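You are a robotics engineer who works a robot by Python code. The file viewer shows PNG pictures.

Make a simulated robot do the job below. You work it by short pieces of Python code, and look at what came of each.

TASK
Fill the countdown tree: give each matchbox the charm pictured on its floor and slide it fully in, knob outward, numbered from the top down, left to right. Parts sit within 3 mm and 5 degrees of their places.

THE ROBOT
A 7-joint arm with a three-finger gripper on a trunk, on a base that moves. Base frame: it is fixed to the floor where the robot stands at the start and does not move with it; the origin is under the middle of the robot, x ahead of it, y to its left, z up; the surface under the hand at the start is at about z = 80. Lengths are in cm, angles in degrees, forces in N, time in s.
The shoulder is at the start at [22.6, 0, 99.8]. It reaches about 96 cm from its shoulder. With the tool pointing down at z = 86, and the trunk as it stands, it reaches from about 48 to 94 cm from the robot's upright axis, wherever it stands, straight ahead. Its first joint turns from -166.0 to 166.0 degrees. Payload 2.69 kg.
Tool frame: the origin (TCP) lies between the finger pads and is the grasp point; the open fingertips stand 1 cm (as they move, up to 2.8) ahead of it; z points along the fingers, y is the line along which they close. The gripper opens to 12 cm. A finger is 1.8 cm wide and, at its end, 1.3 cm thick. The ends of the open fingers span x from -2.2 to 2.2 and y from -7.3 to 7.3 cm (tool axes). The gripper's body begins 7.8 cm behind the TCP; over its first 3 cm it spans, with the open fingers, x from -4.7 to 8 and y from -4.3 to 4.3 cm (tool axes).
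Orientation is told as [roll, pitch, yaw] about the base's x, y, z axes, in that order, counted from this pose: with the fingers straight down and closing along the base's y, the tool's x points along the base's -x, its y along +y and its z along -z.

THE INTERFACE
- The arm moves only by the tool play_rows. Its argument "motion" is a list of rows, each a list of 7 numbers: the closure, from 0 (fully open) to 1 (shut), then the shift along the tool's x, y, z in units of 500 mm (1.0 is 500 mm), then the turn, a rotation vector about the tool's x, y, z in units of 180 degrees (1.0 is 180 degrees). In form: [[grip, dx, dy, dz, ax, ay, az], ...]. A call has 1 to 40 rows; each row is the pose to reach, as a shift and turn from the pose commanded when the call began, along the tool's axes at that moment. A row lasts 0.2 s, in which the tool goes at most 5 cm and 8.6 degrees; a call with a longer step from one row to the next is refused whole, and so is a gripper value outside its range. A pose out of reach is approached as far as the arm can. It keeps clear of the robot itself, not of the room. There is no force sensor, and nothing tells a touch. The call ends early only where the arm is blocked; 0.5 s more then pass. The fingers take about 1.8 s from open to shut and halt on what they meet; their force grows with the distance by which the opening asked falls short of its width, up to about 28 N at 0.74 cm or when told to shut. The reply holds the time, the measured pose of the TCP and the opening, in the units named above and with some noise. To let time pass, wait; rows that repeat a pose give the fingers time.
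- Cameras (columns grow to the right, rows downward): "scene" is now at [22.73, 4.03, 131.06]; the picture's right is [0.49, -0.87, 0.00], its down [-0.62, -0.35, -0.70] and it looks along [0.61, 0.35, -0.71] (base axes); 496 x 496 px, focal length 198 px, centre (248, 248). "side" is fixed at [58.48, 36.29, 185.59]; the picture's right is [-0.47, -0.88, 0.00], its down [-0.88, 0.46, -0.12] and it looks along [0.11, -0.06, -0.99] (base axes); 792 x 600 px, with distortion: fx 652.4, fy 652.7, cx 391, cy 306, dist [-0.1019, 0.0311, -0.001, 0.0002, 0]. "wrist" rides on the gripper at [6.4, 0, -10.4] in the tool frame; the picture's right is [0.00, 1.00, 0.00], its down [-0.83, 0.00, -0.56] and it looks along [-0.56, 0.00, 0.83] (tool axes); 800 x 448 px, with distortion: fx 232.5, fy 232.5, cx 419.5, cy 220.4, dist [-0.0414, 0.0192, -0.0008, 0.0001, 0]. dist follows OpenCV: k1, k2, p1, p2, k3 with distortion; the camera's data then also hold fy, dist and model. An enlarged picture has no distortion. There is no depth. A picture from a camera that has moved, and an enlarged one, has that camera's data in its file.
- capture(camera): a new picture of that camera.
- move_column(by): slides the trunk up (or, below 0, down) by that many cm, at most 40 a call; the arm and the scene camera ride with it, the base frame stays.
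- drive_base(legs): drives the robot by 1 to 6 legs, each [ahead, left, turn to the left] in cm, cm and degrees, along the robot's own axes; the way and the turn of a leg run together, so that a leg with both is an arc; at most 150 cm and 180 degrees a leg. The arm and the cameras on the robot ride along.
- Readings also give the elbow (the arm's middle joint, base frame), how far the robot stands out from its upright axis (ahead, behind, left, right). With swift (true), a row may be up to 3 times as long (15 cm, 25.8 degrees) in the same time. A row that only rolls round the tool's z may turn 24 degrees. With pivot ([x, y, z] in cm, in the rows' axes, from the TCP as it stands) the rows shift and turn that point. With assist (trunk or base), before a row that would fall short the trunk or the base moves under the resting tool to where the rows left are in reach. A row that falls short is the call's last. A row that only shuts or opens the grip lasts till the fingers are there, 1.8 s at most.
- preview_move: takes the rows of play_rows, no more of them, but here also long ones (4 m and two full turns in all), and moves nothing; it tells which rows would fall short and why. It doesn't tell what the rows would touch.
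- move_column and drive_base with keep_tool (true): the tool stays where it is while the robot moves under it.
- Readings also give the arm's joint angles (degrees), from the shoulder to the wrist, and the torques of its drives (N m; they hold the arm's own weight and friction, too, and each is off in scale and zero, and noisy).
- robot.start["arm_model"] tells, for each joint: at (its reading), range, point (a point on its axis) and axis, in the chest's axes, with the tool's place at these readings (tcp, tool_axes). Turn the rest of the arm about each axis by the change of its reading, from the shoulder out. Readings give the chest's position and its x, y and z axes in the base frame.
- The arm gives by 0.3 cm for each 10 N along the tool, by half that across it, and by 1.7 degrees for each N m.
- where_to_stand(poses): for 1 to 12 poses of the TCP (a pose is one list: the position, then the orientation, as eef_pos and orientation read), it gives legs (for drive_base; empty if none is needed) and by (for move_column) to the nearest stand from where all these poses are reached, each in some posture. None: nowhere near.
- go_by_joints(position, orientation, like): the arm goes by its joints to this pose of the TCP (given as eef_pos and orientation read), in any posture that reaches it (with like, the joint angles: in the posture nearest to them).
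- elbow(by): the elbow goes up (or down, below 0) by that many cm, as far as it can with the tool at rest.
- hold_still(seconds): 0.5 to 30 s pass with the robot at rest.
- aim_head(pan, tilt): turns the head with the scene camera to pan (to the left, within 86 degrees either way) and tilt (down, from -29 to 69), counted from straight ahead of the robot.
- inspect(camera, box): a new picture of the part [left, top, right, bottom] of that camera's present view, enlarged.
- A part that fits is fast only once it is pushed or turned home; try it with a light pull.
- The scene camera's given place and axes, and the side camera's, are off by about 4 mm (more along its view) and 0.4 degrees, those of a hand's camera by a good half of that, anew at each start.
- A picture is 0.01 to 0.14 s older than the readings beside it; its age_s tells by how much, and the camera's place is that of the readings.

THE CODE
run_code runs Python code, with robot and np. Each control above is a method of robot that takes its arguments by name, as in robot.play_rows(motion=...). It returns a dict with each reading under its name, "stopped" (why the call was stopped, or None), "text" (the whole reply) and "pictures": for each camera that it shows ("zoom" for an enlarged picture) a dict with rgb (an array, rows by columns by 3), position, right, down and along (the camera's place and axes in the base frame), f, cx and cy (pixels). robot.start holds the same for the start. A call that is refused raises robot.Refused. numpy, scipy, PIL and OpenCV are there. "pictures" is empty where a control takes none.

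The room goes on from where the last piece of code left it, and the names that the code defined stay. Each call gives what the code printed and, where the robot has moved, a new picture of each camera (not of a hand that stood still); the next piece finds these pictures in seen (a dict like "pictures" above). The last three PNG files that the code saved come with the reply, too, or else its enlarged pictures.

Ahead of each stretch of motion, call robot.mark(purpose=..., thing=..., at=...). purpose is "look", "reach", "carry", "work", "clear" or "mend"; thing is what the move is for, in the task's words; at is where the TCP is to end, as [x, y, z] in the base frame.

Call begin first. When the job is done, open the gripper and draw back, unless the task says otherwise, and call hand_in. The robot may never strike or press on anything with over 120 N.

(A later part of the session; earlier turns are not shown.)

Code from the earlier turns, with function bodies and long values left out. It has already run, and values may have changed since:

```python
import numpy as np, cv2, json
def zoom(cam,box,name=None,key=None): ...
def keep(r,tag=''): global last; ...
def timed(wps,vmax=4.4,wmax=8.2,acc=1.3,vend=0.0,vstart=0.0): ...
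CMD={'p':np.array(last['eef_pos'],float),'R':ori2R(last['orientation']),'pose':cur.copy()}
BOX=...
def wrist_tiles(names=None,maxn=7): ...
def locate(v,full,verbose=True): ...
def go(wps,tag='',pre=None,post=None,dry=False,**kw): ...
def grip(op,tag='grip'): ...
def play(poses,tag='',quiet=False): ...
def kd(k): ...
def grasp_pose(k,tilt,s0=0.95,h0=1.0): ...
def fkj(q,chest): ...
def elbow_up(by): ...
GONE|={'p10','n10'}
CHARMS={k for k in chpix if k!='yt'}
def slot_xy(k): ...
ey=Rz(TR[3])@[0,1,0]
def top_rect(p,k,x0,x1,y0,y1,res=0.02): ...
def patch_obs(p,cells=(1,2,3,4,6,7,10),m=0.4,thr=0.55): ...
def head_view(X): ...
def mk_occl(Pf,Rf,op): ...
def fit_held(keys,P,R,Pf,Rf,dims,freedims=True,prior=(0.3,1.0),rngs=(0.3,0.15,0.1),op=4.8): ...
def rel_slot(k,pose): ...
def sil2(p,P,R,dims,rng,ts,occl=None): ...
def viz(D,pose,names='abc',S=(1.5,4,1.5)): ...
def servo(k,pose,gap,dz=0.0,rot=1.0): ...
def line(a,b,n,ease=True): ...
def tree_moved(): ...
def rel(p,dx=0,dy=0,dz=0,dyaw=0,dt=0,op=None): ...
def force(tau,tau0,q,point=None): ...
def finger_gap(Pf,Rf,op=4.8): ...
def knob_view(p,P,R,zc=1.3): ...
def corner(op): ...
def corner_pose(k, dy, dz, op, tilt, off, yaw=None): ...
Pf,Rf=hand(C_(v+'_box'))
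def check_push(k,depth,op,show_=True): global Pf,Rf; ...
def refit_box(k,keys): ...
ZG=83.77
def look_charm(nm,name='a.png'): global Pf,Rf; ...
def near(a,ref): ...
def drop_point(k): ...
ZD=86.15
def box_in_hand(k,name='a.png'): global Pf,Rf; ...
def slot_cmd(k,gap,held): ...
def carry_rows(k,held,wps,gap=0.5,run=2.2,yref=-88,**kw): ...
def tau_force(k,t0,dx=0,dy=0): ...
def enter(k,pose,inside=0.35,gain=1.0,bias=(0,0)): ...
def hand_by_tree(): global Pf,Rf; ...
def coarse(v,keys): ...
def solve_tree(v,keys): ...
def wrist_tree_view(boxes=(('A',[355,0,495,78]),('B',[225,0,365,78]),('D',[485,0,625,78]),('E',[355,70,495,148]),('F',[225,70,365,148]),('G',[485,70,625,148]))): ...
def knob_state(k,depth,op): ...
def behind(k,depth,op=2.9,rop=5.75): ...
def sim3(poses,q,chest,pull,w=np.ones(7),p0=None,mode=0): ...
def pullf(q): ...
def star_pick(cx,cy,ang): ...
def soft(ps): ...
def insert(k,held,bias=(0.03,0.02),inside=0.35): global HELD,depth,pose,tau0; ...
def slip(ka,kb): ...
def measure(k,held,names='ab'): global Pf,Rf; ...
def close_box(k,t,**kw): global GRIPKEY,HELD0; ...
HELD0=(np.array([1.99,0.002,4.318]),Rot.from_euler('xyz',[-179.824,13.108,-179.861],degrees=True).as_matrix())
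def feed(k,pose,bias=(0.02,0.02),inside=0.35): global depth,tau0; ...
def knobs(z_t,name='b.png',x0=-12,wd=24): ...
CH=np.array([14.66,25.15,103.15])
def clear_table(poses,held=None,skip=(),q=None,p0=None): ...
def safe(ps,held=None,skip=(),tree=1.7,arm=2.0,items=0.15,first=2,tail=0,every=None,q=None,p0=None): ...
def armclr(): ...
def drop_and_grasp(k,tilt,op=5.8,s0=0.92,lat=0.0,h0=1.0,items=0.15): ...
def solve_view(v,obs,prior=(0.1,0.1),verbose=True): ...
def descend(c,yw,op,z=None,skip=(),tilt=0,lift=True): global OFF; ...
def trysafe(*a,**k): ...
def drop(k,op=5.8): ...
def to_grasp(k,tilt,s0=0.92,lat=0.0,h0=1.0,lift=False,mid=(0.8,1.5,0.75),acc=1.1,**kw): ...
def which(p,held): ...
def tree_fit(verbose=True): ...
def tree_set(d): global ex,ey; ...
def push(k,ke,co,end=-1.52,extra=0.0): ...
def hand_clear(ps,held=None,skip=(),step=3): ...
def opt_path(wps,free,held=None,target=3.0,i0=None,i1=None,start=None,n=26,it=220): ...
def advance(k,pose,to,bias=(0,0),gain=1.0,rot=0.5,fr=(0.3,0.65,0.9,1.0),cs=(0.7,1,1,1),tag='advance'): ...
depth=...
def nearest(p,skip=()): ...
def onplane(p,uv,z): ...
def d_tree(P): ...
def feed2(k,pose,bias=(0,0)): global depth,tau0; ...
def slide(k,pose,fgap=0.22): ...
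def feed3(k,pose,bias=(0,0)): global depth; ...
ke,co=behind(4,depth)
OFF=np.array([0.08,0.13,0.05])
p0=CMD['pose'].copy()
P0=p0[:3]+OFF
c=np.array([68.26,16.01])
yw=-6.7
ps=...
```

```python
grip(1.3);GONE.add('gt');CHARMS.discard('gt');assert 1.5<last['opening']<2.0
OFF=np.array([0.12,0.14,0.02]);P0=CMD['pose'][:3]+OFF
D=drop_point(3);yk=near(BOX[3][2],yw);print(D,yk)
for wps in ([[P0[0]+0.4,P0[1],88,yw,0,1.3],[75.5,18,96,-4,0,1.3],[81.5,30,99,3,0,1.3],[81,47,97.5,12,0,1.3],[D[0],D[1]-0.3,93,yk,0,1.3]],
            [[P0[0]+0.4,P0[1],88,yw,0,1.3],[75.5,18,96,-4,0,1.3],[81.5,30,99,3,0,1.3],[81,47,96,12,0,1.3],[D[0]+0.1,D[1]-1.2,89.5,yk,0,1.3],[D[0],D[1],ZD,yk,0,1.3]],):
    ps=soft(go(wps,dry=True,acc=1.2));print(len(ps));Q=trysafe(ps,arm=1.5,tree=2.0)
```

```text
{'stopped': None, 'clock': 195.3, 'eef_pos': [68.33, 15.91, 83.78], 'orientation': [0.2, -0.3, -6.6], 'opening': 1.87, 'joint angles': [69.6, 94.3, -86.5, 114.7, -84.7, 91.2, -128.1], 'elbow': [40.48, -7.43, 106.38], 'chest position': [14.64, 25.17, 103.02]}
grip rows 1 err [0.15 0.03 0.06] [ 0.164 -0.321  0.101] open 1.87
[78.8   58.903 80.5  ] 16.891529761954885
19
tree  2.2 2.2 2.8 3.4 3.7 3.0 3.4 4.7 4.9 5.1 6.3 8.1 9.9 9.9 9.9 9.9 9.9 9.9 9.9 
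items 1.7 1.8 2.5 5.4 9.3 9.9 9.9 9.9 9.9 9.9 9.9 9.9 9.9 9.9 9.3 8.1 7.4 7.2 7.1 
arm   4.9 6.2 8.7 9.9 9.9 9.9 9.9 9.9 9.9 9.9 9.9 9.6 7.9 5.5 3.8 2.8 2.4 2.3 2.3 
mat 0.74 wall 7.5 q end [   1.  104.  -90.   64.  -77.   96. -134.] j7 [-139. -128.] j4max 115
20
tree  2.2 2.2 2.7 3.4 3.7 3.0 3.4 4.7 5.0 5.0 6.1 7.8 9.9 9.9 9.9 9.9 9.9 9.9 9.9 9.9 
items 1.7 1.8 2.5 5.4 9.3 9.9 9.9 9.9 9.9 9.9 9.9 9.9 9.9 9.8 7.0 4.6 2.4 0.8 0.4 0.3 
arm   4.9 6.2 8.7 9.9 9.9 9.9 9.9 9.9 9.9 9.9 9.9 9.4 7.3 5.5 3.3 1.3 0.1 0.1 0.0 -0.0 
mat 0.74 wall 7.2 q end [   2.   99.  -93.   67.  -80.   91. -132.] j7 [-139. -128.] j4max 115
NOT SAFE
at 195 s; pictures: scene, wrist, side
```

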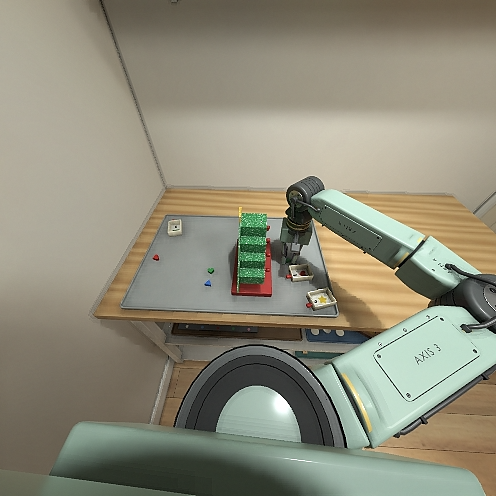

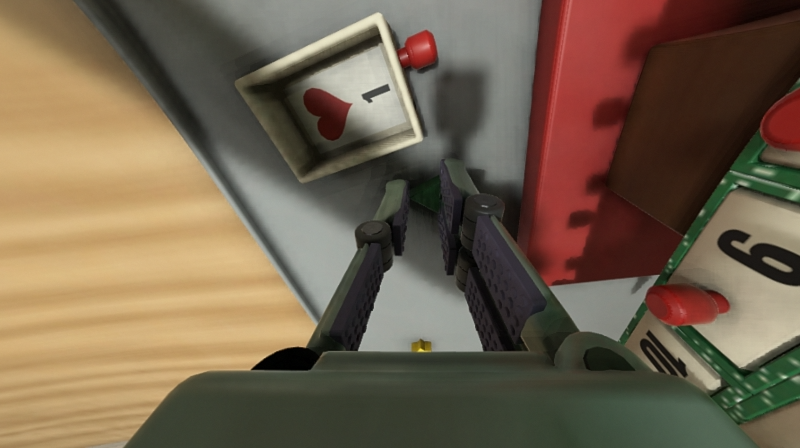

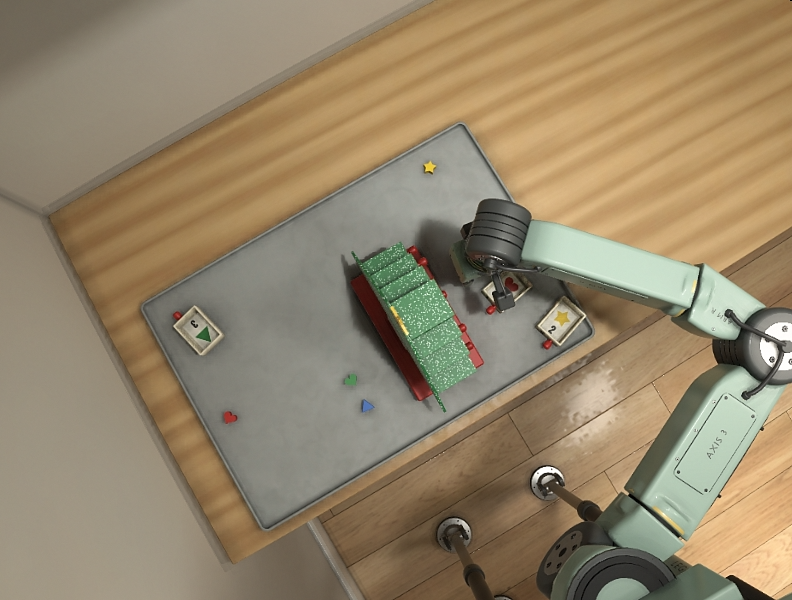

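```python
def sim_elbow(q,by=10):
    q=np.array(q,float);J,P0_,R0,pts,_=fkj(q,CH);z0=pts[3][2]
    for it in range(200):
        J,P,Q,pts,axs=fkj(q,CH);n=np.linalg.svd(J)[2][-1];dz=fkj(q+0.1*n,CH)[3][3][2]-pts[3][2]
        if abs(dz)<1e-4: break
        qn=q+0.6*n*np.sign(dz);J,P,Q,p2,_=fkj(qn,CH);qn=qn+np.linalg.pinv(J)@np.r_[P0_-P,np.degrees(cv2.Rodrigues(R0@Q.T)[0].ravel())]
        if qn[1]>123.3 or abs(qn[2])>145 or p2[3][2]>z0+by or p2[3][2]<pts[3][2]: break
        q=qn
    return q
for zh in (96,93):
    wps=[[P0[0]+0.4,P0[1],88,yw,0,1.3],[75.5,18,96,-4,0,1.3],[81.5,30,99,3,0,1.3],[81,47,98.5,12,0,1.3],[D[0],D[1]-0.3,zh,yk,0,1.3]]
    ps=soft(go(wps,dry=True,acc=1.2));print('HOVER',zh,len(ps));Q=trysafe(ps,arm=1.5,tree=2.0)
    q1=sim_elbow(Q[-1]);print(np.round(q1),fkj(q1,CH)[3][3])
    E=np.r_[np.array([D[0],D[1],ZD])-OFF,yk,0,1.3];p0=ps[-1];p1=np.array([p0+t*(E-p0) for t in(0.2,0.58,0.86,0.97,1.0)]);Q1=trysafe(p1,arm=0,p0=p0,q=q1)
    for tl in (0,6,10):
        G=grasp_pose(3,tl,s0=0.95,h0=1.1);M=G-0.8*kd(3)+[0,0,1.5];p0=p1[-1].copy();p0[5]=5.8
        p2=soft(timed([p0,[*(M-OFF),yk,tl*0.75,5.8],[*(G-OFF),yk,tl,5.8]],acc=1.1));print('tilt',tl,G);trysafe(p2,skip=(3,),arm=1.5,p0=p0,q=Q1[-1])
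        if zh==96: print(' with 2nd lift');trysafe(p2,skip=(3,),arm=1.5,p0=p0,q=sim_elbow(Q1[-1]))
```

```text
HOVER 96 18
tree  2.2 2.2 3.0 3.6 3.4 2.8 3.5 5.2 4.9 5.7 7.2 9.8 9.9 9.9 9.9 9.9 9.9 9.9 
items 1.7 1.8 2.7 6.0 9.9 9.9 9.9 9.9 9.9 9.9 9.9 9.9 9.9 9.9 9.9 9.9 9.9 9.9 
arm   5.0 6.4 9.2 9.9 9.9 9.9 9.9 9.9 9.9 9.9 9.9 9.0 6.4 4.8 4.2 4.0 3.9 3.9 
mat 0.77 wall 7.5 q end [   0.  107.  -90.   61.  -75.   98. -135.] j7 [-139. -128.] j4max 115
[  -5.  123. -121.   61.  -46.   83. -143.] [ 55.394  30.854 121.357]
tree  9.9 9.9 9.9 9.9 9.9 
items 8.2 4.4 1.7 0.6 0.3 
arm   9.1 7.2 5.8 5.0 4.6 
mat 2.88 wall 7.2 q end [  -2.  113. -116.   67.  -58.   78. -137.] j7 [-141. -137.] j4max 67
tilt 0 [82.197 59.935 84.339]
tree  9.9 9.9 9.9 9.9 9.9 9.9 
items 9.3 9.9 9.9 9.9 9.9 9.9 
arm   4.2 3.5 3.0 2.5 2.3 2.3 
mat 1.20 wall 5.8 q end [  -7.  107. -115.   55.  -62.   81. -142.] j7 [-142. -137.] j4max 66
 with 2nd lift
tree  9.9 9.9 9.9 9.9 9.9 9.9 
items 9.3 9.9 9.9 9.9 9.9 9.9 
arm   8.0 6.7 5.7 5.2 4.9 4.7 
mat 1.20 wall 5.8 q end [ -10.  112. -127.   55.  -50.   76. -145.] j7 [-146. -144.] j4max 66
tilt 6 [82.47  60.018 84.324]
tree  9.9 9.9 9.9 9.9 9.9 9.9 
items 9.3 9.9 9.9 9.9 9.9 9.9 
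arm   4.0 3.4 2.7 2.0 1.9 1.9 
mat 0.97 wall 5.6 q end [ -12.  103. -116.   41.  -59.   89. -148.] j7 [-148. -137.] j4max 65
 with 2nd lift
tree  9.9 9.9 9.9 9.9 9.9 9.9 
items 9.3 9.9 9.9 9.9 9.9 9.9 
arm   7.9 6.3 5.3 4.7 4.5 4.4 
mat 0.97 wall 5.6 q end [ -15.  107. -130.   41.  -45.   85. -152.] j7 [-152. -144.] j4max 65
tilt 10 [82.652 60.073 84.297]
tree  9.9 9.9 9.9 9.9 9.9 9.9 
items 9.3 9.9 9.9 9.9 9.9 9.9 
arm   4.0 3.2 2.5 2.0 2.4 2.6 
mat 0.81 wall 5.2 q end [ -18.  100. -117.   27.  -58.   96. -155.] j7 [-155. -138.] j4max 64
 with 2nd lift
tree  9.9 9.9 9.9 9.9 9.9 9.9 
items 9.3 9.9 9.9 9.9 9.9 9.9 
arm   7.7 6.1 5.2 4.3 4.0 3.9 
mat 0.81 wall 5.2 q end [ -20.  102. -130.   27.  -45.   94. -157.] j7 [-157. -145.] j4max 64
HOVER 93 19
tree  2.2 2.2 2.8 3.4 3.7 2.9 3.4 4.8 4.9 5.2 6.4 8.4 9.9 9.9 9.9 9.9 9.9 9.9 9.9 
items 1.7 1.8 2.5 5.5 9.4 9.9 9.9 9.9 9.9 9.9 9.9 9.9 9.9 9.9 9.8 8.3 7.4 7.2 7.1 
arm   4.9 6.3 8.8 9.9 9.9 9.9 9.9 9.9 9.9 9.9 9.9 9.8 7.8 5.5 3.9 3.0 2.5 2.3 2.3 
mat 0.74 wall 7.5 q end [   1.  104.  -91.   64.  -77.   96. -134.] j7 [-139. -128.] j4max 115
[  -6.  123. -126.   64.  -44.   79. -143.] [ 55.465  31.123 121.151]
tree  9.9 9.9 9.9 9.9 9.9 
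items 5.8 3.1 1.2 0.5 0.3 
arm   8.9 7.4 6.3 5.6 5.2 
mat 2.88 wall 7.2 q end [  -3.  114. -118.   67.  -56.   76. -138.] j7 [-142. -138.] j4max 67
tilt 0 [82.197 59.935 84.339]
tree  9.9 9.9 9.9 9.9 9.9 9.9 
items 9.3 9.9 9.9 9.9 9.9 9.9 
arm   4.7 4.0 3.5 2.9 2.7 2.7 
mat 1.20 wall 5.8 q end [  -7.  107. -117.   55.  -60.   80. -142.] j7 [-142. -138.] j4max 66
tilt 6 [82.47  60.018 84.324]
tree  9.9 9.9 9.9 9.9 9.9 9.9 
items 9.3 9.9 9.9 9.9 9.9 9.9 
arm   4.6 3.8 3.1 2.4 2.3 2.3 
mat 0.97 wall 5.6 q end [ -12.  104. -118.   41.  -56.   88. -149.] j7 [-149. -138.] j4max 65
tilt 10 [82.652 60.073 84.297]
tree  9.9 9.9 9.9 9.9 9.9 9.9 
items 9.3 9.9 9.9 9.9 9.9 9.9 
arm   4.5 3.7 2.9 2.2 2.5 2.7 
mat 0.81 wall 5.2 q end [ -18.  100. -119.   27.  -55.   96. -155.] j7 [-155. -139.] j4max 64
at 195 s; pictures: none, as the robot has not moved
```

```python
wps=[[P0[0]+0.4,P0[1],88,yw,0,1.3],[75.5,17.7,96,-4,0,1.3],[81.5,30,99,3,0,1.3],[81,47,98.5,12,0,1.3],[D[0],D[1]-0.3,94.3,yk,0,1.3]]
ps=soft(go(wps,dry=True,acc=1.2));Q=safe(ps,arm=2.5,tree=2.0)
robot.mark(purpose='carry',thing='green triangle charm to matchbox 3',at=[float(D[0]),float(D[1]),ZD])
play(ps,'carry gt');armclr()
v,full=wrist_tiles(maxn=3);Pf,Rf=locate(v,full);zoom('wrist',[330,90,510,250],'a.png');
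```

```text
tree  2.2 2.2 2.8 3.4 3.9 3.2 3.6 4.7 5.0 5.1 6.3 8.1 9.9 9.9 9.9 9.9 9.9 9.9 9.9 
items 1.7 1.8 2.5 5.4 9.3 9.9 9.9 9.9 9.9 9.9 9.9 9.9 9.9 9.9 9.9 9.4 8.7 8.5 8.4 
arm   4.9 6.2 8.7 9.9 9.9 9.9 9.9 9.9 9.9 9.9 9.9 9.9 8.1 5.8 4.3 3.5 3.1 3.0 3.0 
mat 0.74 wall 7.5 q end [   1.  105.  -90.   63.  -76.   97. -134.] j7 [-139. -128.] j4max 115
{'stopped': None, 'clock': 199.5, 'eef_pos': [78.64, 58.63, 94.44], 'orientation': [0.2, 0.0, 16.8], 'opening': 1.87, 'joint angles': [0.3, 103.6, -87.0, 62.4, -79.1, 98.7, -133.5], 'elbow': [59.84, 28.42, 111.69], 'chest position': [14.65, 25.17, 103.02]}
carry gt rows 19 err [-0.04   0.167  0.16 ] [ 0.191  0.058 -0.092] open 1.87
arm clearance 2.2
w105 ['p3', 'n3'] rms 0.57 
  hand [78.618 58.676 94.316] [-0.051  0.352 16.715] vs given [-0.034 -0.096  0.002] vs cmd [-0.062  0.213  0.036] [-0.151  0.322 -0.177]
at 200 s; pictures: scene, wrist, side, a.png
```

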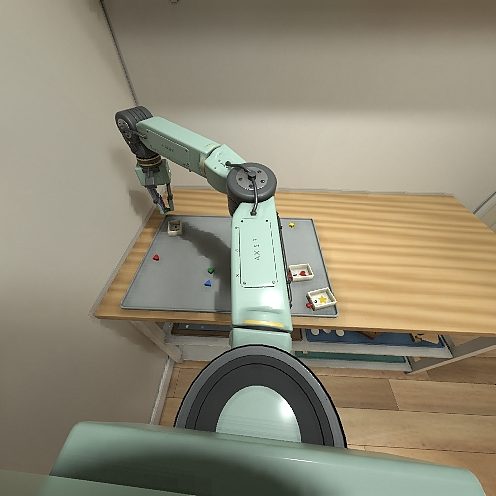

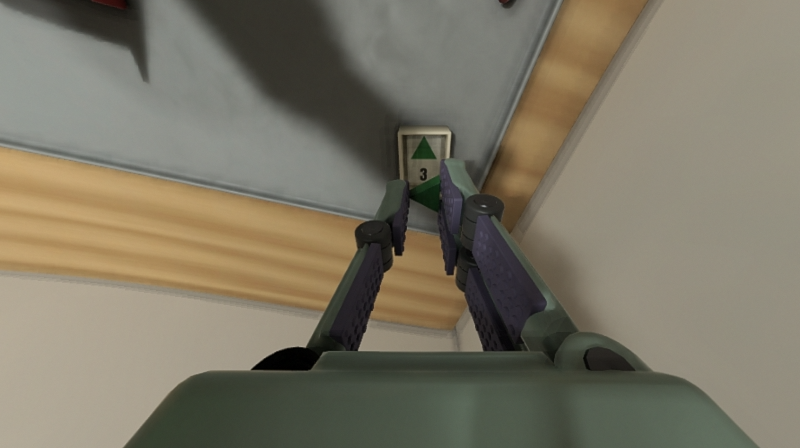

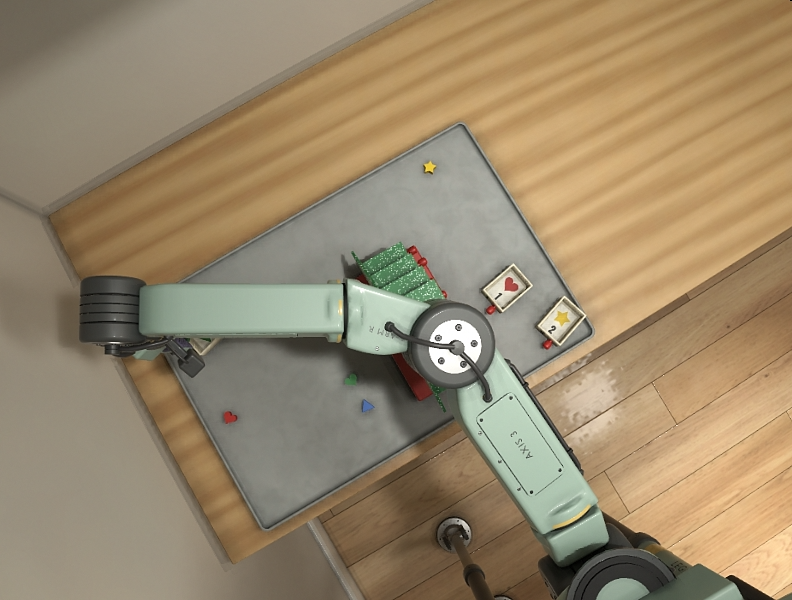

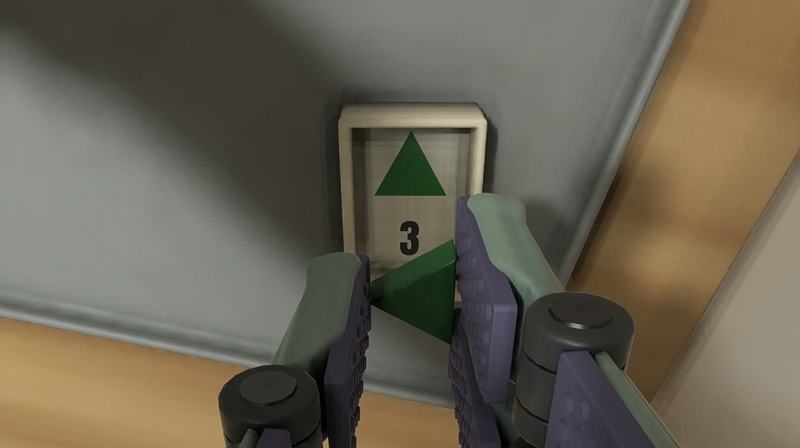

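```python
elbow_up(12);armclr()
OFF=np.array([0.08,0.18,-0.06])
E=np.r_[np.array([D[0],D[1],ZD])-OFF,yk,0,1.3];p0=CMD['pose']
ps=np.array([p0+t*(E-p0) for t in(0.17,0.52,0.82,0.95,1.0)]);ps[2:,:2]=E[:2]
Q=safe(ps,arm=2.5);play(ps,'down');armclr();zoom('wrist',[330,110,510,270],'a.png')
for tl in (6,8):
    G=grasp_pose(3,tl,s0=0.95,h0=1.1);M=G-0.8*kd(3)+[0,0,1.5];p0=CMD['pose'].copy();p0[5]=5.8
    p2=soft(timed([p0,[*(M-OFF),yk,tl*0.75,5.8],[*(G-OFF),yk,tl,5.8]],acc=1.1));print('tilt',tl,G);trysafe(p2,skip=(3,),arm=1.5,p0=p0)
```

```text
{'stopped': None, 'clock': 201.0, 'eef_pos': [78.63, 58.63, 94.48], 'orientation': [0.2, 0.0, 16.8], 'opening': 1.87, 'joint angles': [-5.6, 123.4, -124.2, 62.5, -44.3, 80.5, -143.1], 'elbow': [55.24, 31.27, 121.14], 'chest position': [14.66, 25.16, 103.07]}
arm clearance 10.2
tree  9.9 9.9 9.9 9.9 9.9 
items 7.0 4.1 1.7 0.7 0.3 
arm   9.1 7.6 6.2 5.4 5.0 
mat 2.88 wall 7.2 q end [  -2.  114. -117.   67.  -57.   77. -137.] j7 [-142. -137.] j4max 67
{'stopped': None, 'clock': 202.4, 'eef_pos': [78.66, 58.87, 86.47], 'orientation': [0.2, 0.0, 16.8], 'opening': 1.87, 'joint angles': [-1.5, 111.5, -113.3, 66.4, -60.3, 78.9, -136.3], 'elbow': [58.39, 29.36, 115.18], 'chest position': [14.64, 25.17, 103.06]}
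down rows 5 err [-0.06   0.147  0.26 ] [ 0.191  0.058 -0.092] open 1.87
arm clearance 4.1
tilt 6 [82.47  60.018 84.324]
tree  9.9 9.9 9.9 9.9 9.9 9.9 
items 9.3 9.9 9.9 9.9 9.9 9.9 
arm   3.6 3.1 2.3 1.7 1.6 1.5 
mat 0.97 wall 5.6 q end [ -12.  103. -114.   41.  -60.   90. -148.] j7 [-148. -137.] j4max 65
tilt 8 [82.561 60.046 84.312]
tree  9.9 9.9 9.9 9.9 9.9 9.9 
items 9.3 9.9 9.9 9.9 9.9 9.9 
arm   3.6 2.9 2.1 1.5 1.3 1.2 
mat 0.89 wall 5.4 q end [ -14.  101. -114.   35.  -60.   93. -151.] j7 [-151. -137.] j4max 65
NOT SAFE
at 202 s; pictures: scene, wrist, side, a.png
```

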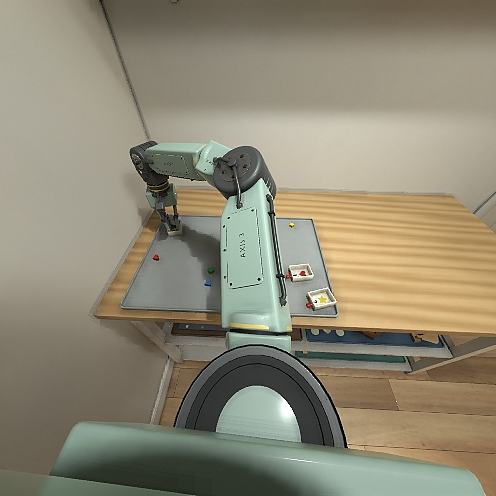

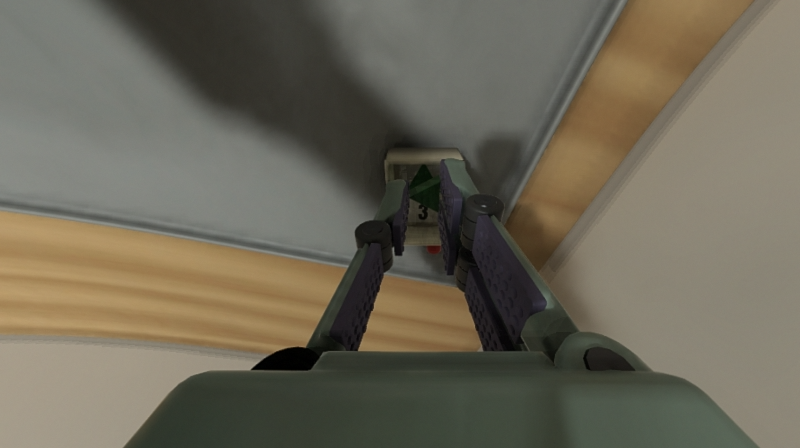

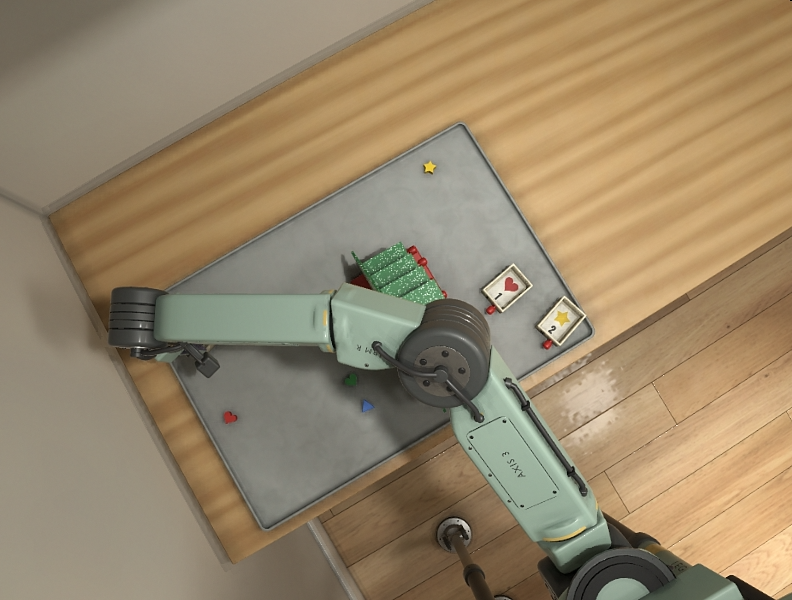

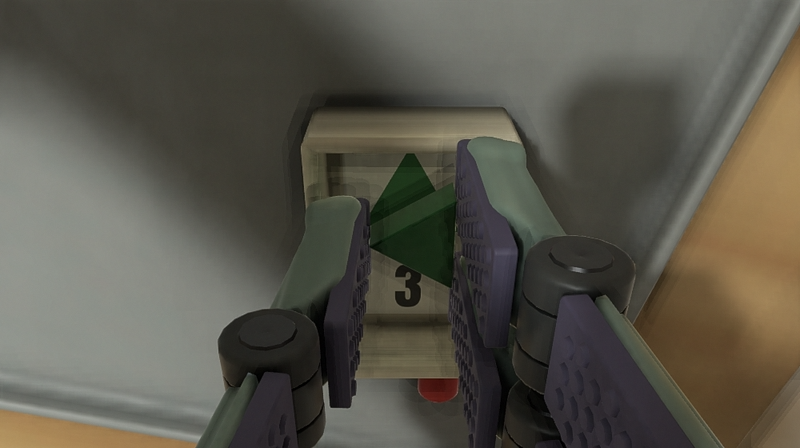

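```python
drop(3,5.8)
OFF=np.array([0.05,0.18,0.05])
held,t=to_grasp(3,6,s0=0.95,h0=1.1,lift=True,arm=2.5)
```

```text
{'stopped': None, 'clock': 203.3, 'eef_pos': [78.65, 58.86, 86.47], 'orientation': [0.2, 0.0, 16.8], 'opening': 5.84, 'joint angles': [-1.5, 111.6, -113.4, 66.4, -60.3, 78.9, -136.3], 'elbow': [58.39, 29.36, 115.18], 'chest position': [14.64, 25.17, 103.05]}
release rows 1 err [-0.07   0.137  0.26 ] [ 0.191  0.058 -0.092] open 5.84
{'stopped': None, 'clock': 204.6, 'eef_pos': [78.66, 58.87, 86.47], 'orientation': [0.2, 0.0, 16.8], 'opening': 5.84, 'joint angles': [-11.6, 123.5, -140.9, 66.4, -34.4, 68.0, -146.8], 'elbow': [55.03, 33.59, 120.93], 'chest position': [14.71, 25.13, 102.98]}
tree  9.9 9.9 9.9 9.9 9.9 9.9 
items 9.3 9.9 9.9 9.9 9.9 9.9 
arm   7.9 6.3 5.3 4.7 4.5 4.4 
mat 0.97 wall 5.6 q end [ -15.  107. -130.   41.  -45.   85. -152.] j7 [-152. -145.] j4max 65
{'stopped': None, 'clock': 206.0, 'eef_pos': [82.51, 60.1, 84.25], 'orientation': [-0.3, 5.8, 16.7], 'opening': 5.84, 'joint angles': [-15.6, 107.4, -130.9, 39.9, -44.4, 85.4, -152.0], 'elbow': [57.25, 37.41, 111.45], 'chest position': [14.65, 25.15, 102.88]}
to box3 rows 6 err [ 0.09   0.262 -0.024] [-0.228 -0.278 -0.161] open 5.84
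arm clearance 4.6
w106 ['n3'] rms 0.21 
  hand [82.472 59.944 84.274] [-0.314  6.21  16.818] vs given [-0.019  0.044 -0.001] vs cmd [0.051 0.106 0.   ] [-0.36  0.11 -0.04]
fit [ 0.034 -0.013 -0.081  0.057  0.211 -0.045 -0.     0.    -0.    -0.   ] [32] med 0.21 
 sd [0.01  0.008 0.012 0.207 0.27  0.078 0.001 0.001 0.001 0.001]
s0 1.02 lateral -0.07 h0 1.14 held [2.149 0.078 4.111] [-179.631    5.999 -179.996]
at 206 s; pictures: scene, wrist, side, a.png
```

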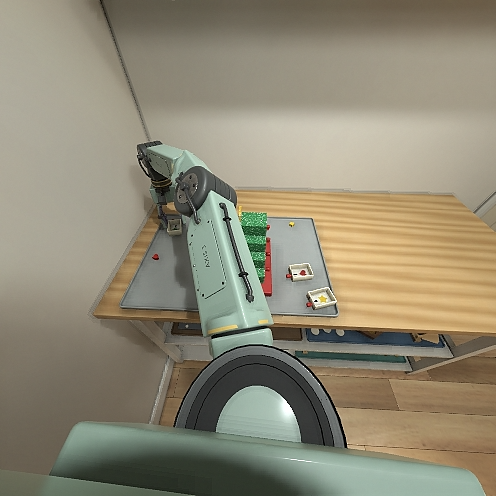

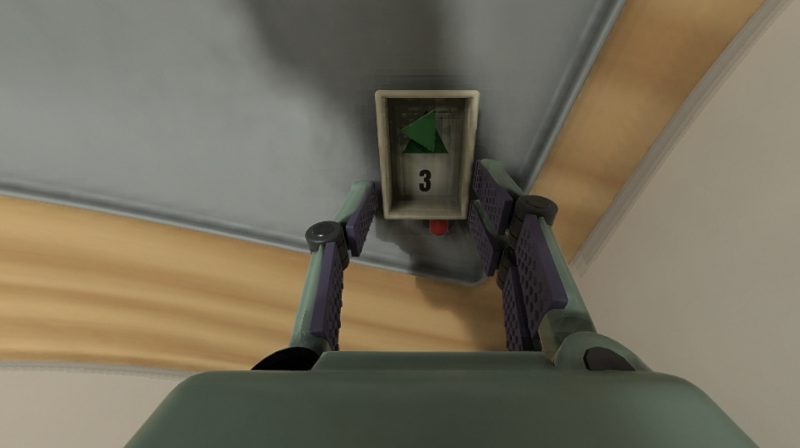

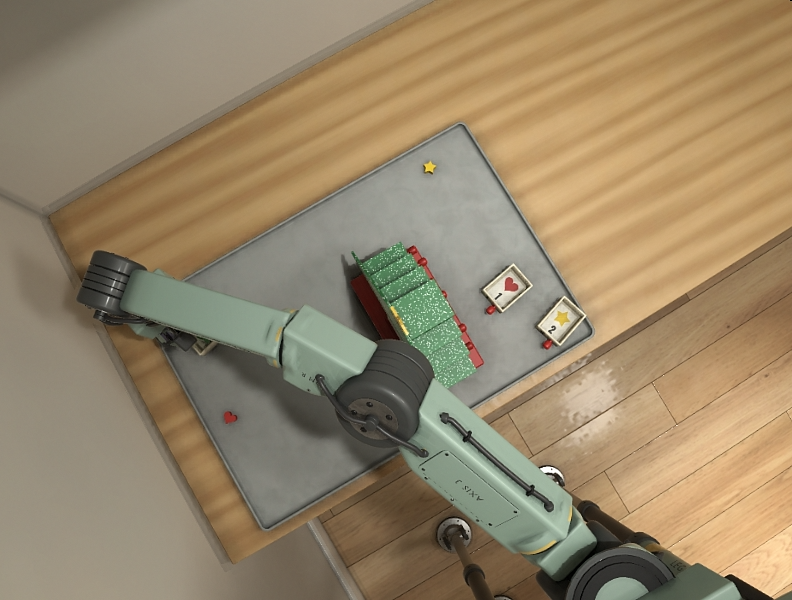

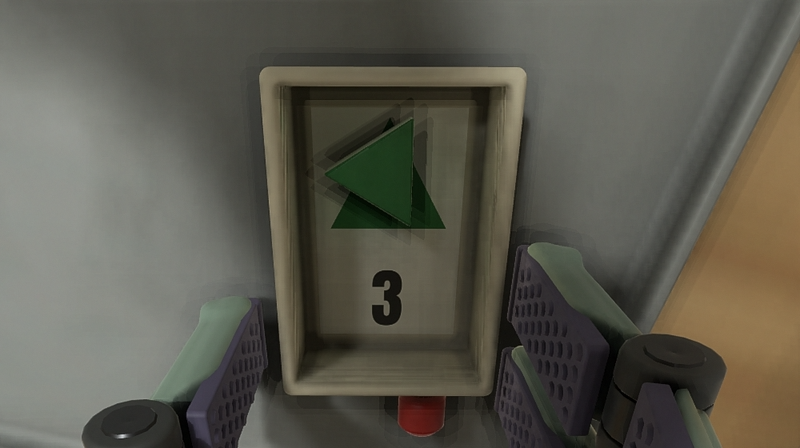

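```python
HELD=close_box(3,t,s0=1.0,h0=1.1)
OFF=np.array([0.06,0.14,0.03]);E=slot_cmd(3,0.5,HELD);print(E)
for wps in ([[82.2,59.3,89,16,6],[81,48,99,0,6],[81.5,30,103.5,-40,6],[75.5,14.5,101.5,-78,6]],
            [[82.2,59.3,89,16,6],[81,48,98,0,6],[81,29,103.5,-42,6],[75,14.5,101.5,-78,6]],):
    ps,E=carry_rows(3,HELD,wps);print(len(ps));Q=trysafe(ps,HELD,tail=5,tree=2.3,skip=(3,))
pe=rel(E,0,3.8,0);print(which(pe,HELD))
```

```text
{'stopped': None, 'clock': 207.6, 'eef_pos': [82.5, 60.11, 84.25], 'orientation': [-0.2, 5.9, 16.7], 'opening': 4.78, 'joint angles': [-15.7, 107.4, -131.0, 39.9, -44.3, 85.4, -152.0], 'elbow': [57.59, 37.06, 111.11], 'chest position': [14.64, 25.15, 102.9]}
grip box3 rows 1 err [ 0.08   0.272 -0.024] [-0.162 -0.153 -0.171] open 4.78
w107 [] rms 0.0 
  hand [82.493 59.899 84.276] [-0.343  6.191 16.814] vs given [0. 0. 0.] vs cmd [0.073 0.061 0.002] [-0.382  0.084 -0.041]
fit [ 0.007 -0.129 -0.036  0.002  0.121 -0.302 -0.     0.    -0.    -0.   ] [27] med 0.19 
 sd [0.008 0.008 0.011 0.182 0.216 0.106 0.001 0.001 0.001 0.001]
s0 0.98 lateral 0.00 h0 1.09 held [2.19  0.012 4.072] [-179.628    6.068 -179.738]
[ 67.988  18.21   98.391 -87.367   5.97    4.5  ]
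24
tree  9.9 9.9 9.9 9.9 9.9 9.9 9.9 9.9 7.8 6.0 4.7 4.4 4.5 4.9 4.5 4.9 4.8 3.5 2.6 1.6 1.4 1.3 0.8 0.5 
items 9.5 9.4 9.6 9.9 9.9 9.9 9.9 9.9 9.9 9.9 9.9 9.9 9.9 9.9 9.9 9.9 9.9 9.9 9.9 9.9 9.9 9.9 9.9 9.9 
arm   4.7 5.2 6.0 6.7 7.5 9.3 9.9 9.9 9.9 9.9 9.9 9.9 9.9 9.9 9.9 9.9 9.9 9.9 9.9 9.9 9.9 9.9 9.9 9.9 
mat 0.23 wall 5.7 q end [ 70. 108. -74. 108. -64.  95. -50.] j7 [-152.  -50.] j4max 108
24
tree  9.9 9.9 9.9 9.9 9.9 9.9 9.9 9.8 7.5 5.5 4.3 4.0 4.3 4.6 4.2 4.5 4.9 3.5 2.6 1.6 1.4 1.3 0.8 0.5 
items 9.5 9.4 9.6 9.9 9.9 9.9 9.9 9.9 9.9 9.9 9.9 9.9 9.9 9.9 9.9 9.9 9.9 9.9 9.9 9.9 9.9 9.9 9.9 9.9 
arm   4.7 5.2 6.0 6.6 7.3 9.2 9.9 9.9 9.9 9.9 9.9 9.9 9.9 9.9 9.9 9.9 9.9 9.9 9.9 9.9 9.9 9.9 9.9 9.9 
mat 0.22 wall 5.7 q end [ 70. 108. -74. 108. -64.  95. -50.] j7 [-152.  -50.] j4max 108
{'body': (3.48, [9.4, -1.0, -9.1], [1.8, 5.8, 20.8]), 'fing': (0.12, [2.2, 2.4, 2.7], [5.2, -0.1, 8.2]), 'box': (-1.41, [5.6, -2.4, 2.9], [0.4, 3.3, 8.5])}
at 208 s; pictures: scene, wrist, side, a.png
```

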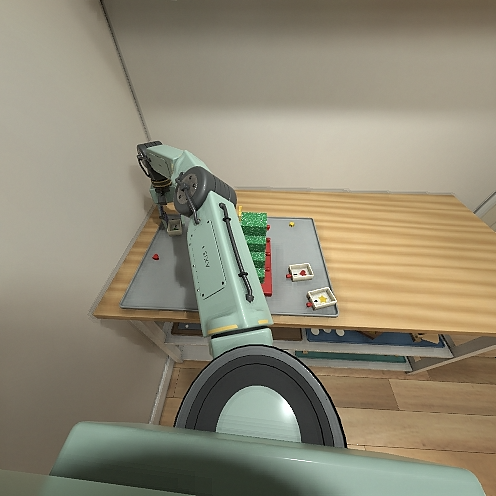

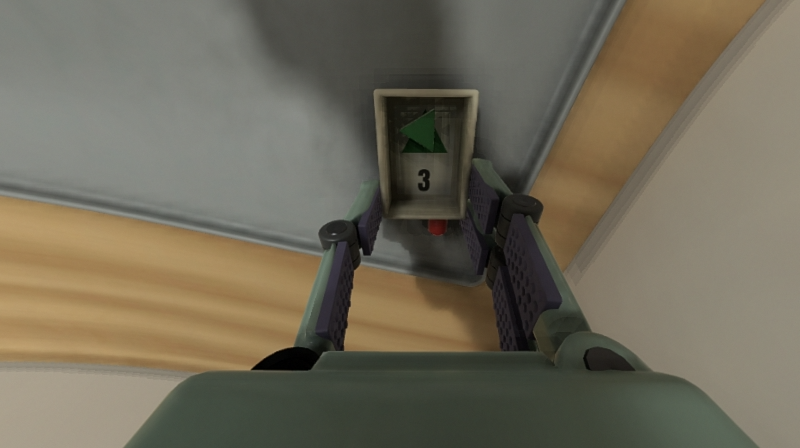

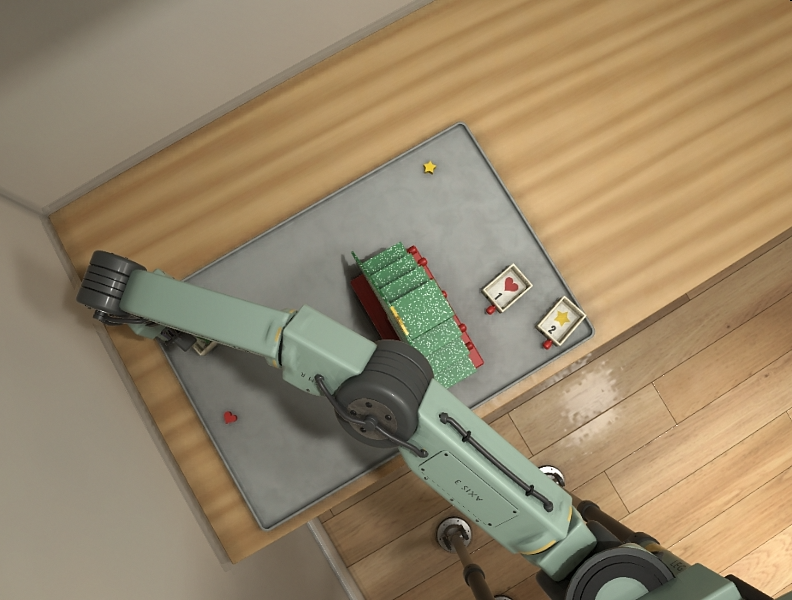

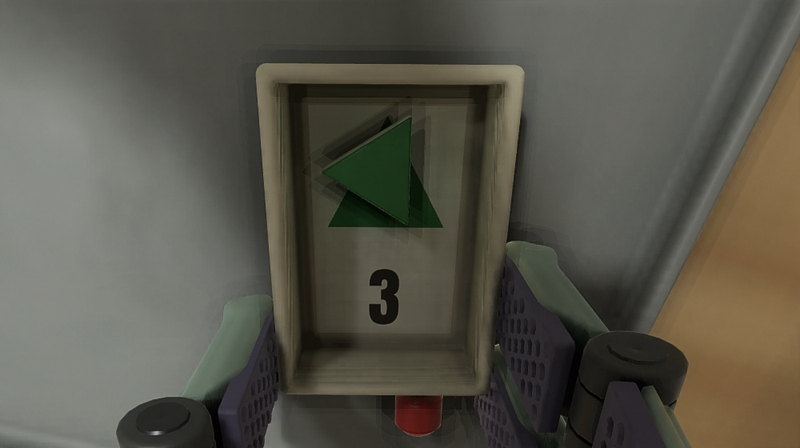

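```python
k=3
robot.mark(purpose='carry',thing='matchbox 3',at=[float(x) for x in E[:3]])
play(ps,'carry box3')
pose,HELD,v=measure(k,HELD0);b,a=rel_slot(k,pose);tree_fit()
```

```text
{'stopped': None, 'clock': 212.8, 'eef_pos': [68.08, 18.38, 98.45], 'orientation': [0.0, 6.1, -87.4], 'opening': 4.78, 'joint angles': [69.9, 109.5, -75.5, 107.5, -62.2, 93.3, -50.6], 'elbow': [39.4, -5.51, 115.76], 'chest position': [14.63, 25.13, 103.07]}
carry box3 rows 24 err [0.092 0.17  0.059] [ 0.13   0.006 -0.033] open 4.78
w108 n 67 med res 0.15
hand vs cmd [0.008 0.187 0.015] slip px (number, charm) [(-0.1, -0.3, 0.97), (-0.3, 0.3, 0.59)]
h109 n 30 med res 0.08
fit [-0.008  0.002 -0.003  0.036  0.081  0.037 -0.     0.     0.    -0.   ] [27, 13] med 0.15 
 sd [0.006 0.007 0.007 0.175 0.158 0.095 0.001 0.001 0.001 0.001]
head edge residuals [ 0.01  0.    0.   -0.01 -0.01 -0.   -0.    0.02  0.01  0.    0.    0.    0.01]
back centre [-0.046 -0.442  0.008] front centre [-0.028 -7.042 -0.036] angles (pitch up, roll, yaw) [ 0.382 -0.221  0.156]
n 23 cells [1, 2, 3, 4, 6, 7, 10] tree moved (x,y,yaw) [0.053 0.084 0.346] med res cm 0.0013
at 213 s; pictures: scene, wrist, side, a.png, b.png
```

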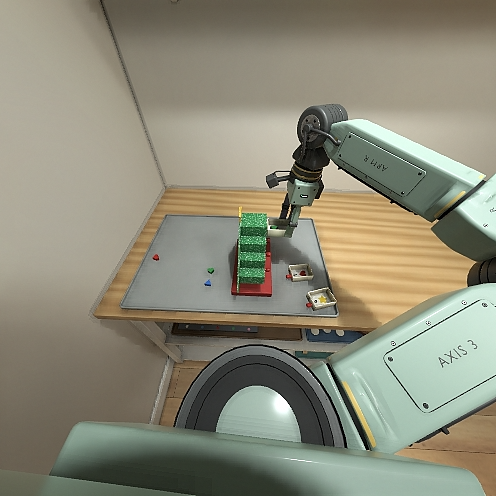

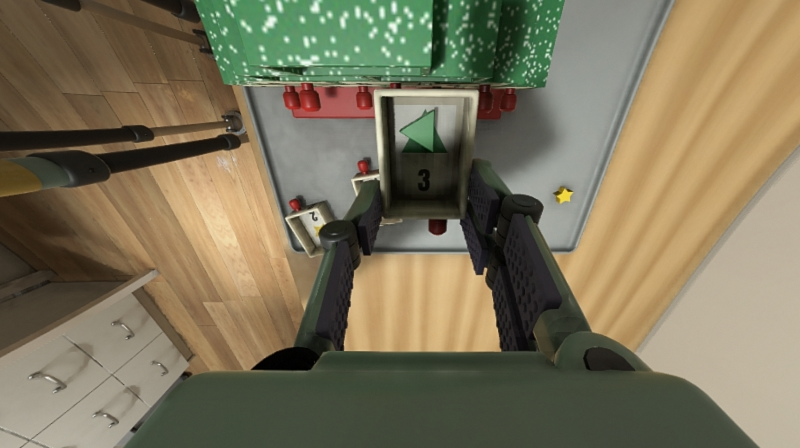

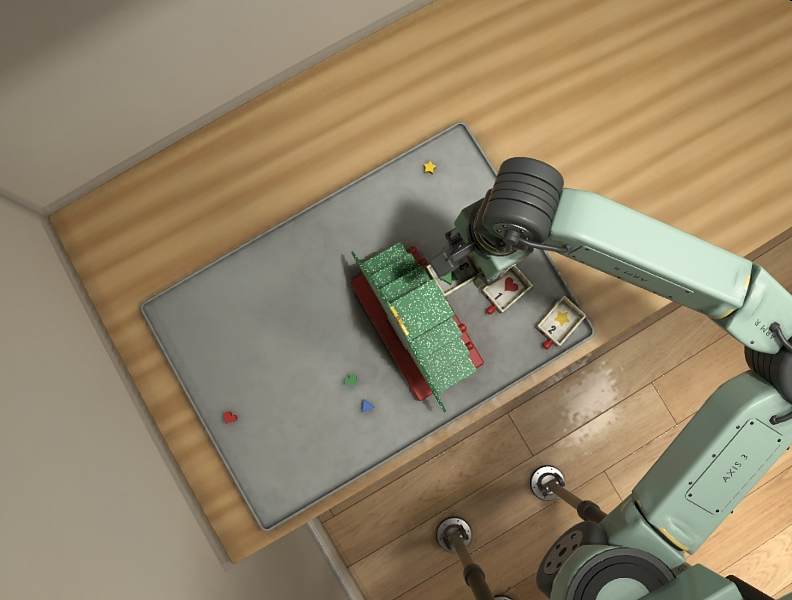

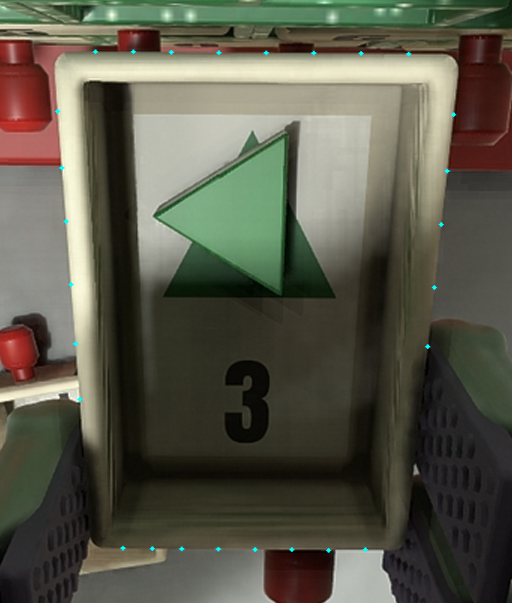

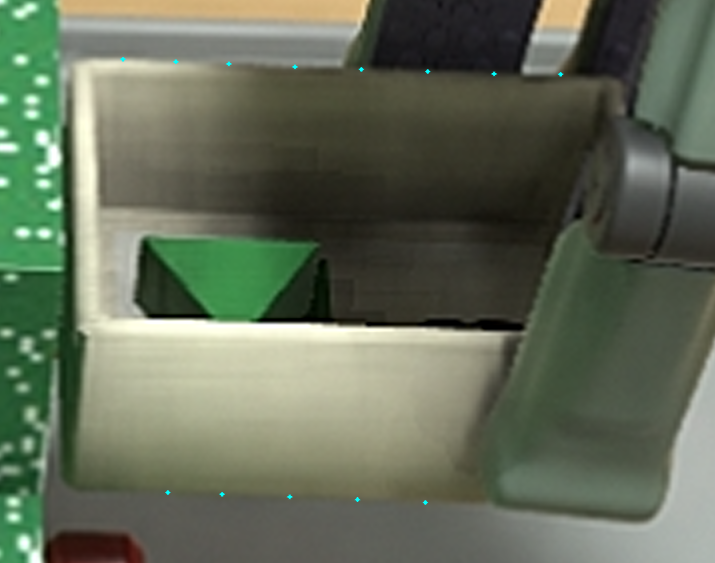

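```python
tau0=np.array(last['joint torques'])
advance(3,pose,-0.11,bias=(-0.035,0.0));F=tau_force(3,tau0)
pose,H2,v=measure(3,HELD0);b,a=rel_slot(3,pose)
```

```text
back centre [-0.046 -0.442  0.008] front centre [-0.028 -7.042 -0.036] angles (pitch up, roll, yaw) [ 0.382 -0.221  0.156]
{'stopped': None, 'clock': 213.7, 'eef_pos': [67.98, 18.79, 98.39], 'orientation': [0.1, 5.6, -87.5], 'opening': 4.78, 'joint angles': [69.5, 109.8, -75.5, 107.8, -62.3, 93.3, -49.9], 'elbow': [39.74, -5.05, 116.09], 'chest position': [14.62, 25.13, 103.07]}
advance3 rows 4 err [ 0.002  0.24  -0.014] [-0.174 -0.107 -0.065] open 4.78
force [-0.  -0.3  1.3]
w110 n 55 med res 0.14
hand vs cmd [0.013 0.219 0.004] slip px (number, charm) [(0.1, -0.3, 0.97), (-0.3, 0.3, 0.65)]
h111 n 30 med res 0.07
fit [-0.014 -0.     0.008 -0.041 -0.071  0.022  0.     0.     0.    -0.   ] [27, 12] med 0.2 
 sd [0.006 0.007 0.007 0.179 0.158 0.1   0.001 0.001 0.001 0.001]
head edge residuals [-0.   -0.01  0.    0.01 -0.01 -0.05  0.01  0.    0.    0.    0.    0.01]
back centre [-0.03  -0.084 -0.041] front centre [-0.02  -6.683 -0.008] angles (pitch up, roll, yaw) [-0.286 -0.187  0.093]
at 214 s; pictures: scene, wrist, side, a.png, b.png
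```

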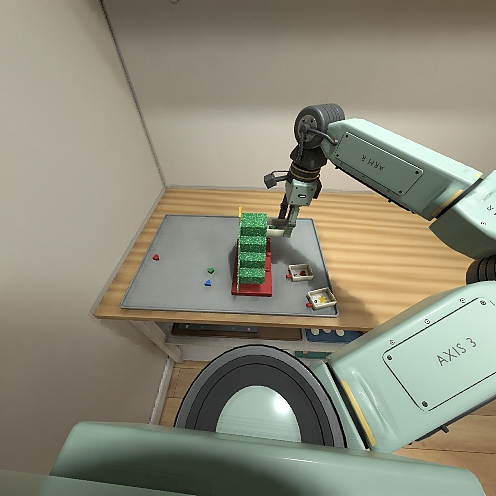

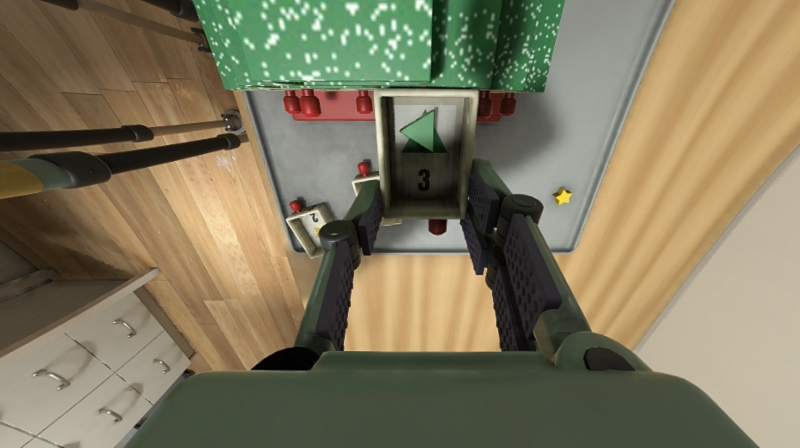

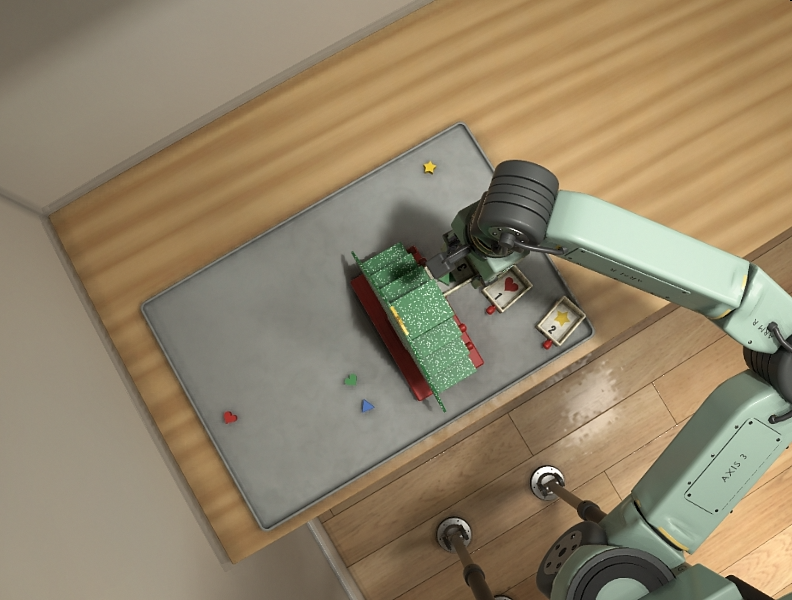

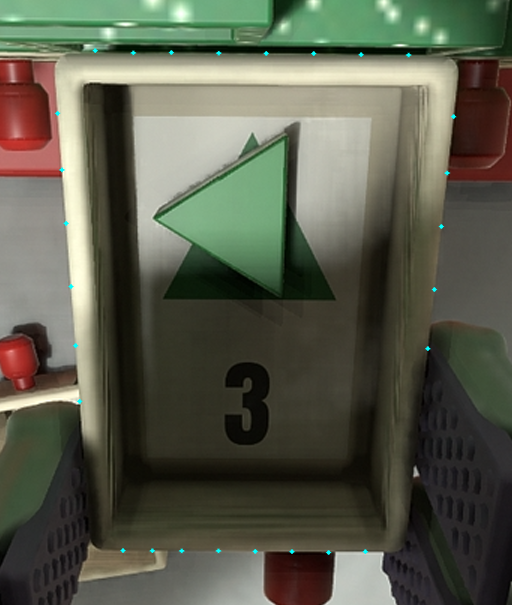

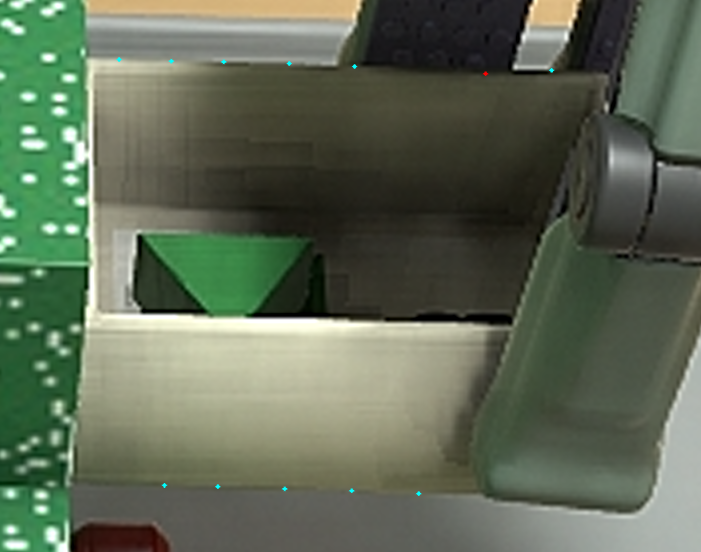

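```python
def feed3(k,pose,bias=(0,0),rot=0.0):
    global depth
    advance(k,pose,0.26,bias=bias,rot=rot,fr=(0.2,0.55,0.85,1.0),cs=(0.8,1,1,1),tag='enter');F=tau_force(k,tau0)
    pose,H2,v=measure(k,HELD0);b,a=rel_slot(k,pose)
    assert b[1]>0.17 and abs(F[1])<2 and abs(b[0])<0.075 and abs(b[2])<0.09
    depth=slide(k,pose);F=tau_force(k,tau0);print('depth',depth);tree_fit()
feed3(3,pose,bias=(-0.015,-0.01))
```

```text
back centre [-0.03  -0.084 -0.041] front centre [-0.02  -6.683 -0.008] angles (pitch up, roll, yaw) [-0.286 -0.187  0.093]
{'stopped': None, 'clock': 214.6, 'eef_pos': [68.07, 18.94, 98.31], 'orientation': [0.1, 5.6, -87.4], 'opening': 4.78, 'joint angles': [69.3, 109.9, -75.6, 107.8, -62.3, 93.2, -49.6], 'elbow': [39.64, -4.88, 115.95], 'chest position': [14.62, 25.13, 103.07]}
enter3 rows 4 err [ 0.091  0.046 -0.125] [-0.174 -0.107  0.035] open 4.78
force [0.1 0.1 0.1]
w112 n 64 med res 0.14
hand vs cmd [ 0.064  0.088 -0.046] slip px (number, charm) [(-0.1, -0.3, 0.98), (-0.3, 0.3, 0.65)]
h113 n 30 med res 0.05
fit [-0.013  0.002  0.008 -0.001 -0.022  0.062 -0.     0.     0.    -0.   ] [19, 11] med 0.14 
 sd [0.007 0.007 0.01  0.177 0.186 0.115 0.001 0.001 0.001 0.001]
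head edge residuals [-0.02  0.01 -0.01  0.02 -0.02  0.    0.02 -0.    0.    0.    0.01]
back centre [ 0.026  0.127 -0.055] front centre [ 0.044 -6.473 -0.03 ] angles (pitch up, roll, yaw) [-0.214 -0.207  0.159]
Traceback (most recent call last):
  File "code143", line 7, in <module>
    feed3(3,pose,bias=(-0.015,-0.01))
    ~~~~~^^^^^^^^^^^^^^^^^^^^^^^^^^^^
  File "code143", line 5, in feed3
    assert b[1]>0.17 and abs(F[1])<2 and abs(b[0])<0.075 and abs(b[2])<0.09
           ^^^^^^^^^^^^^^^^^^^^^^^^^^^^^^^^^^^^^^^^^^^^^^^^^^^^^^^^^^^^^^^^
AssertionError
at 215 s; pictures: scene, wrist, side, a.png, b.png
```

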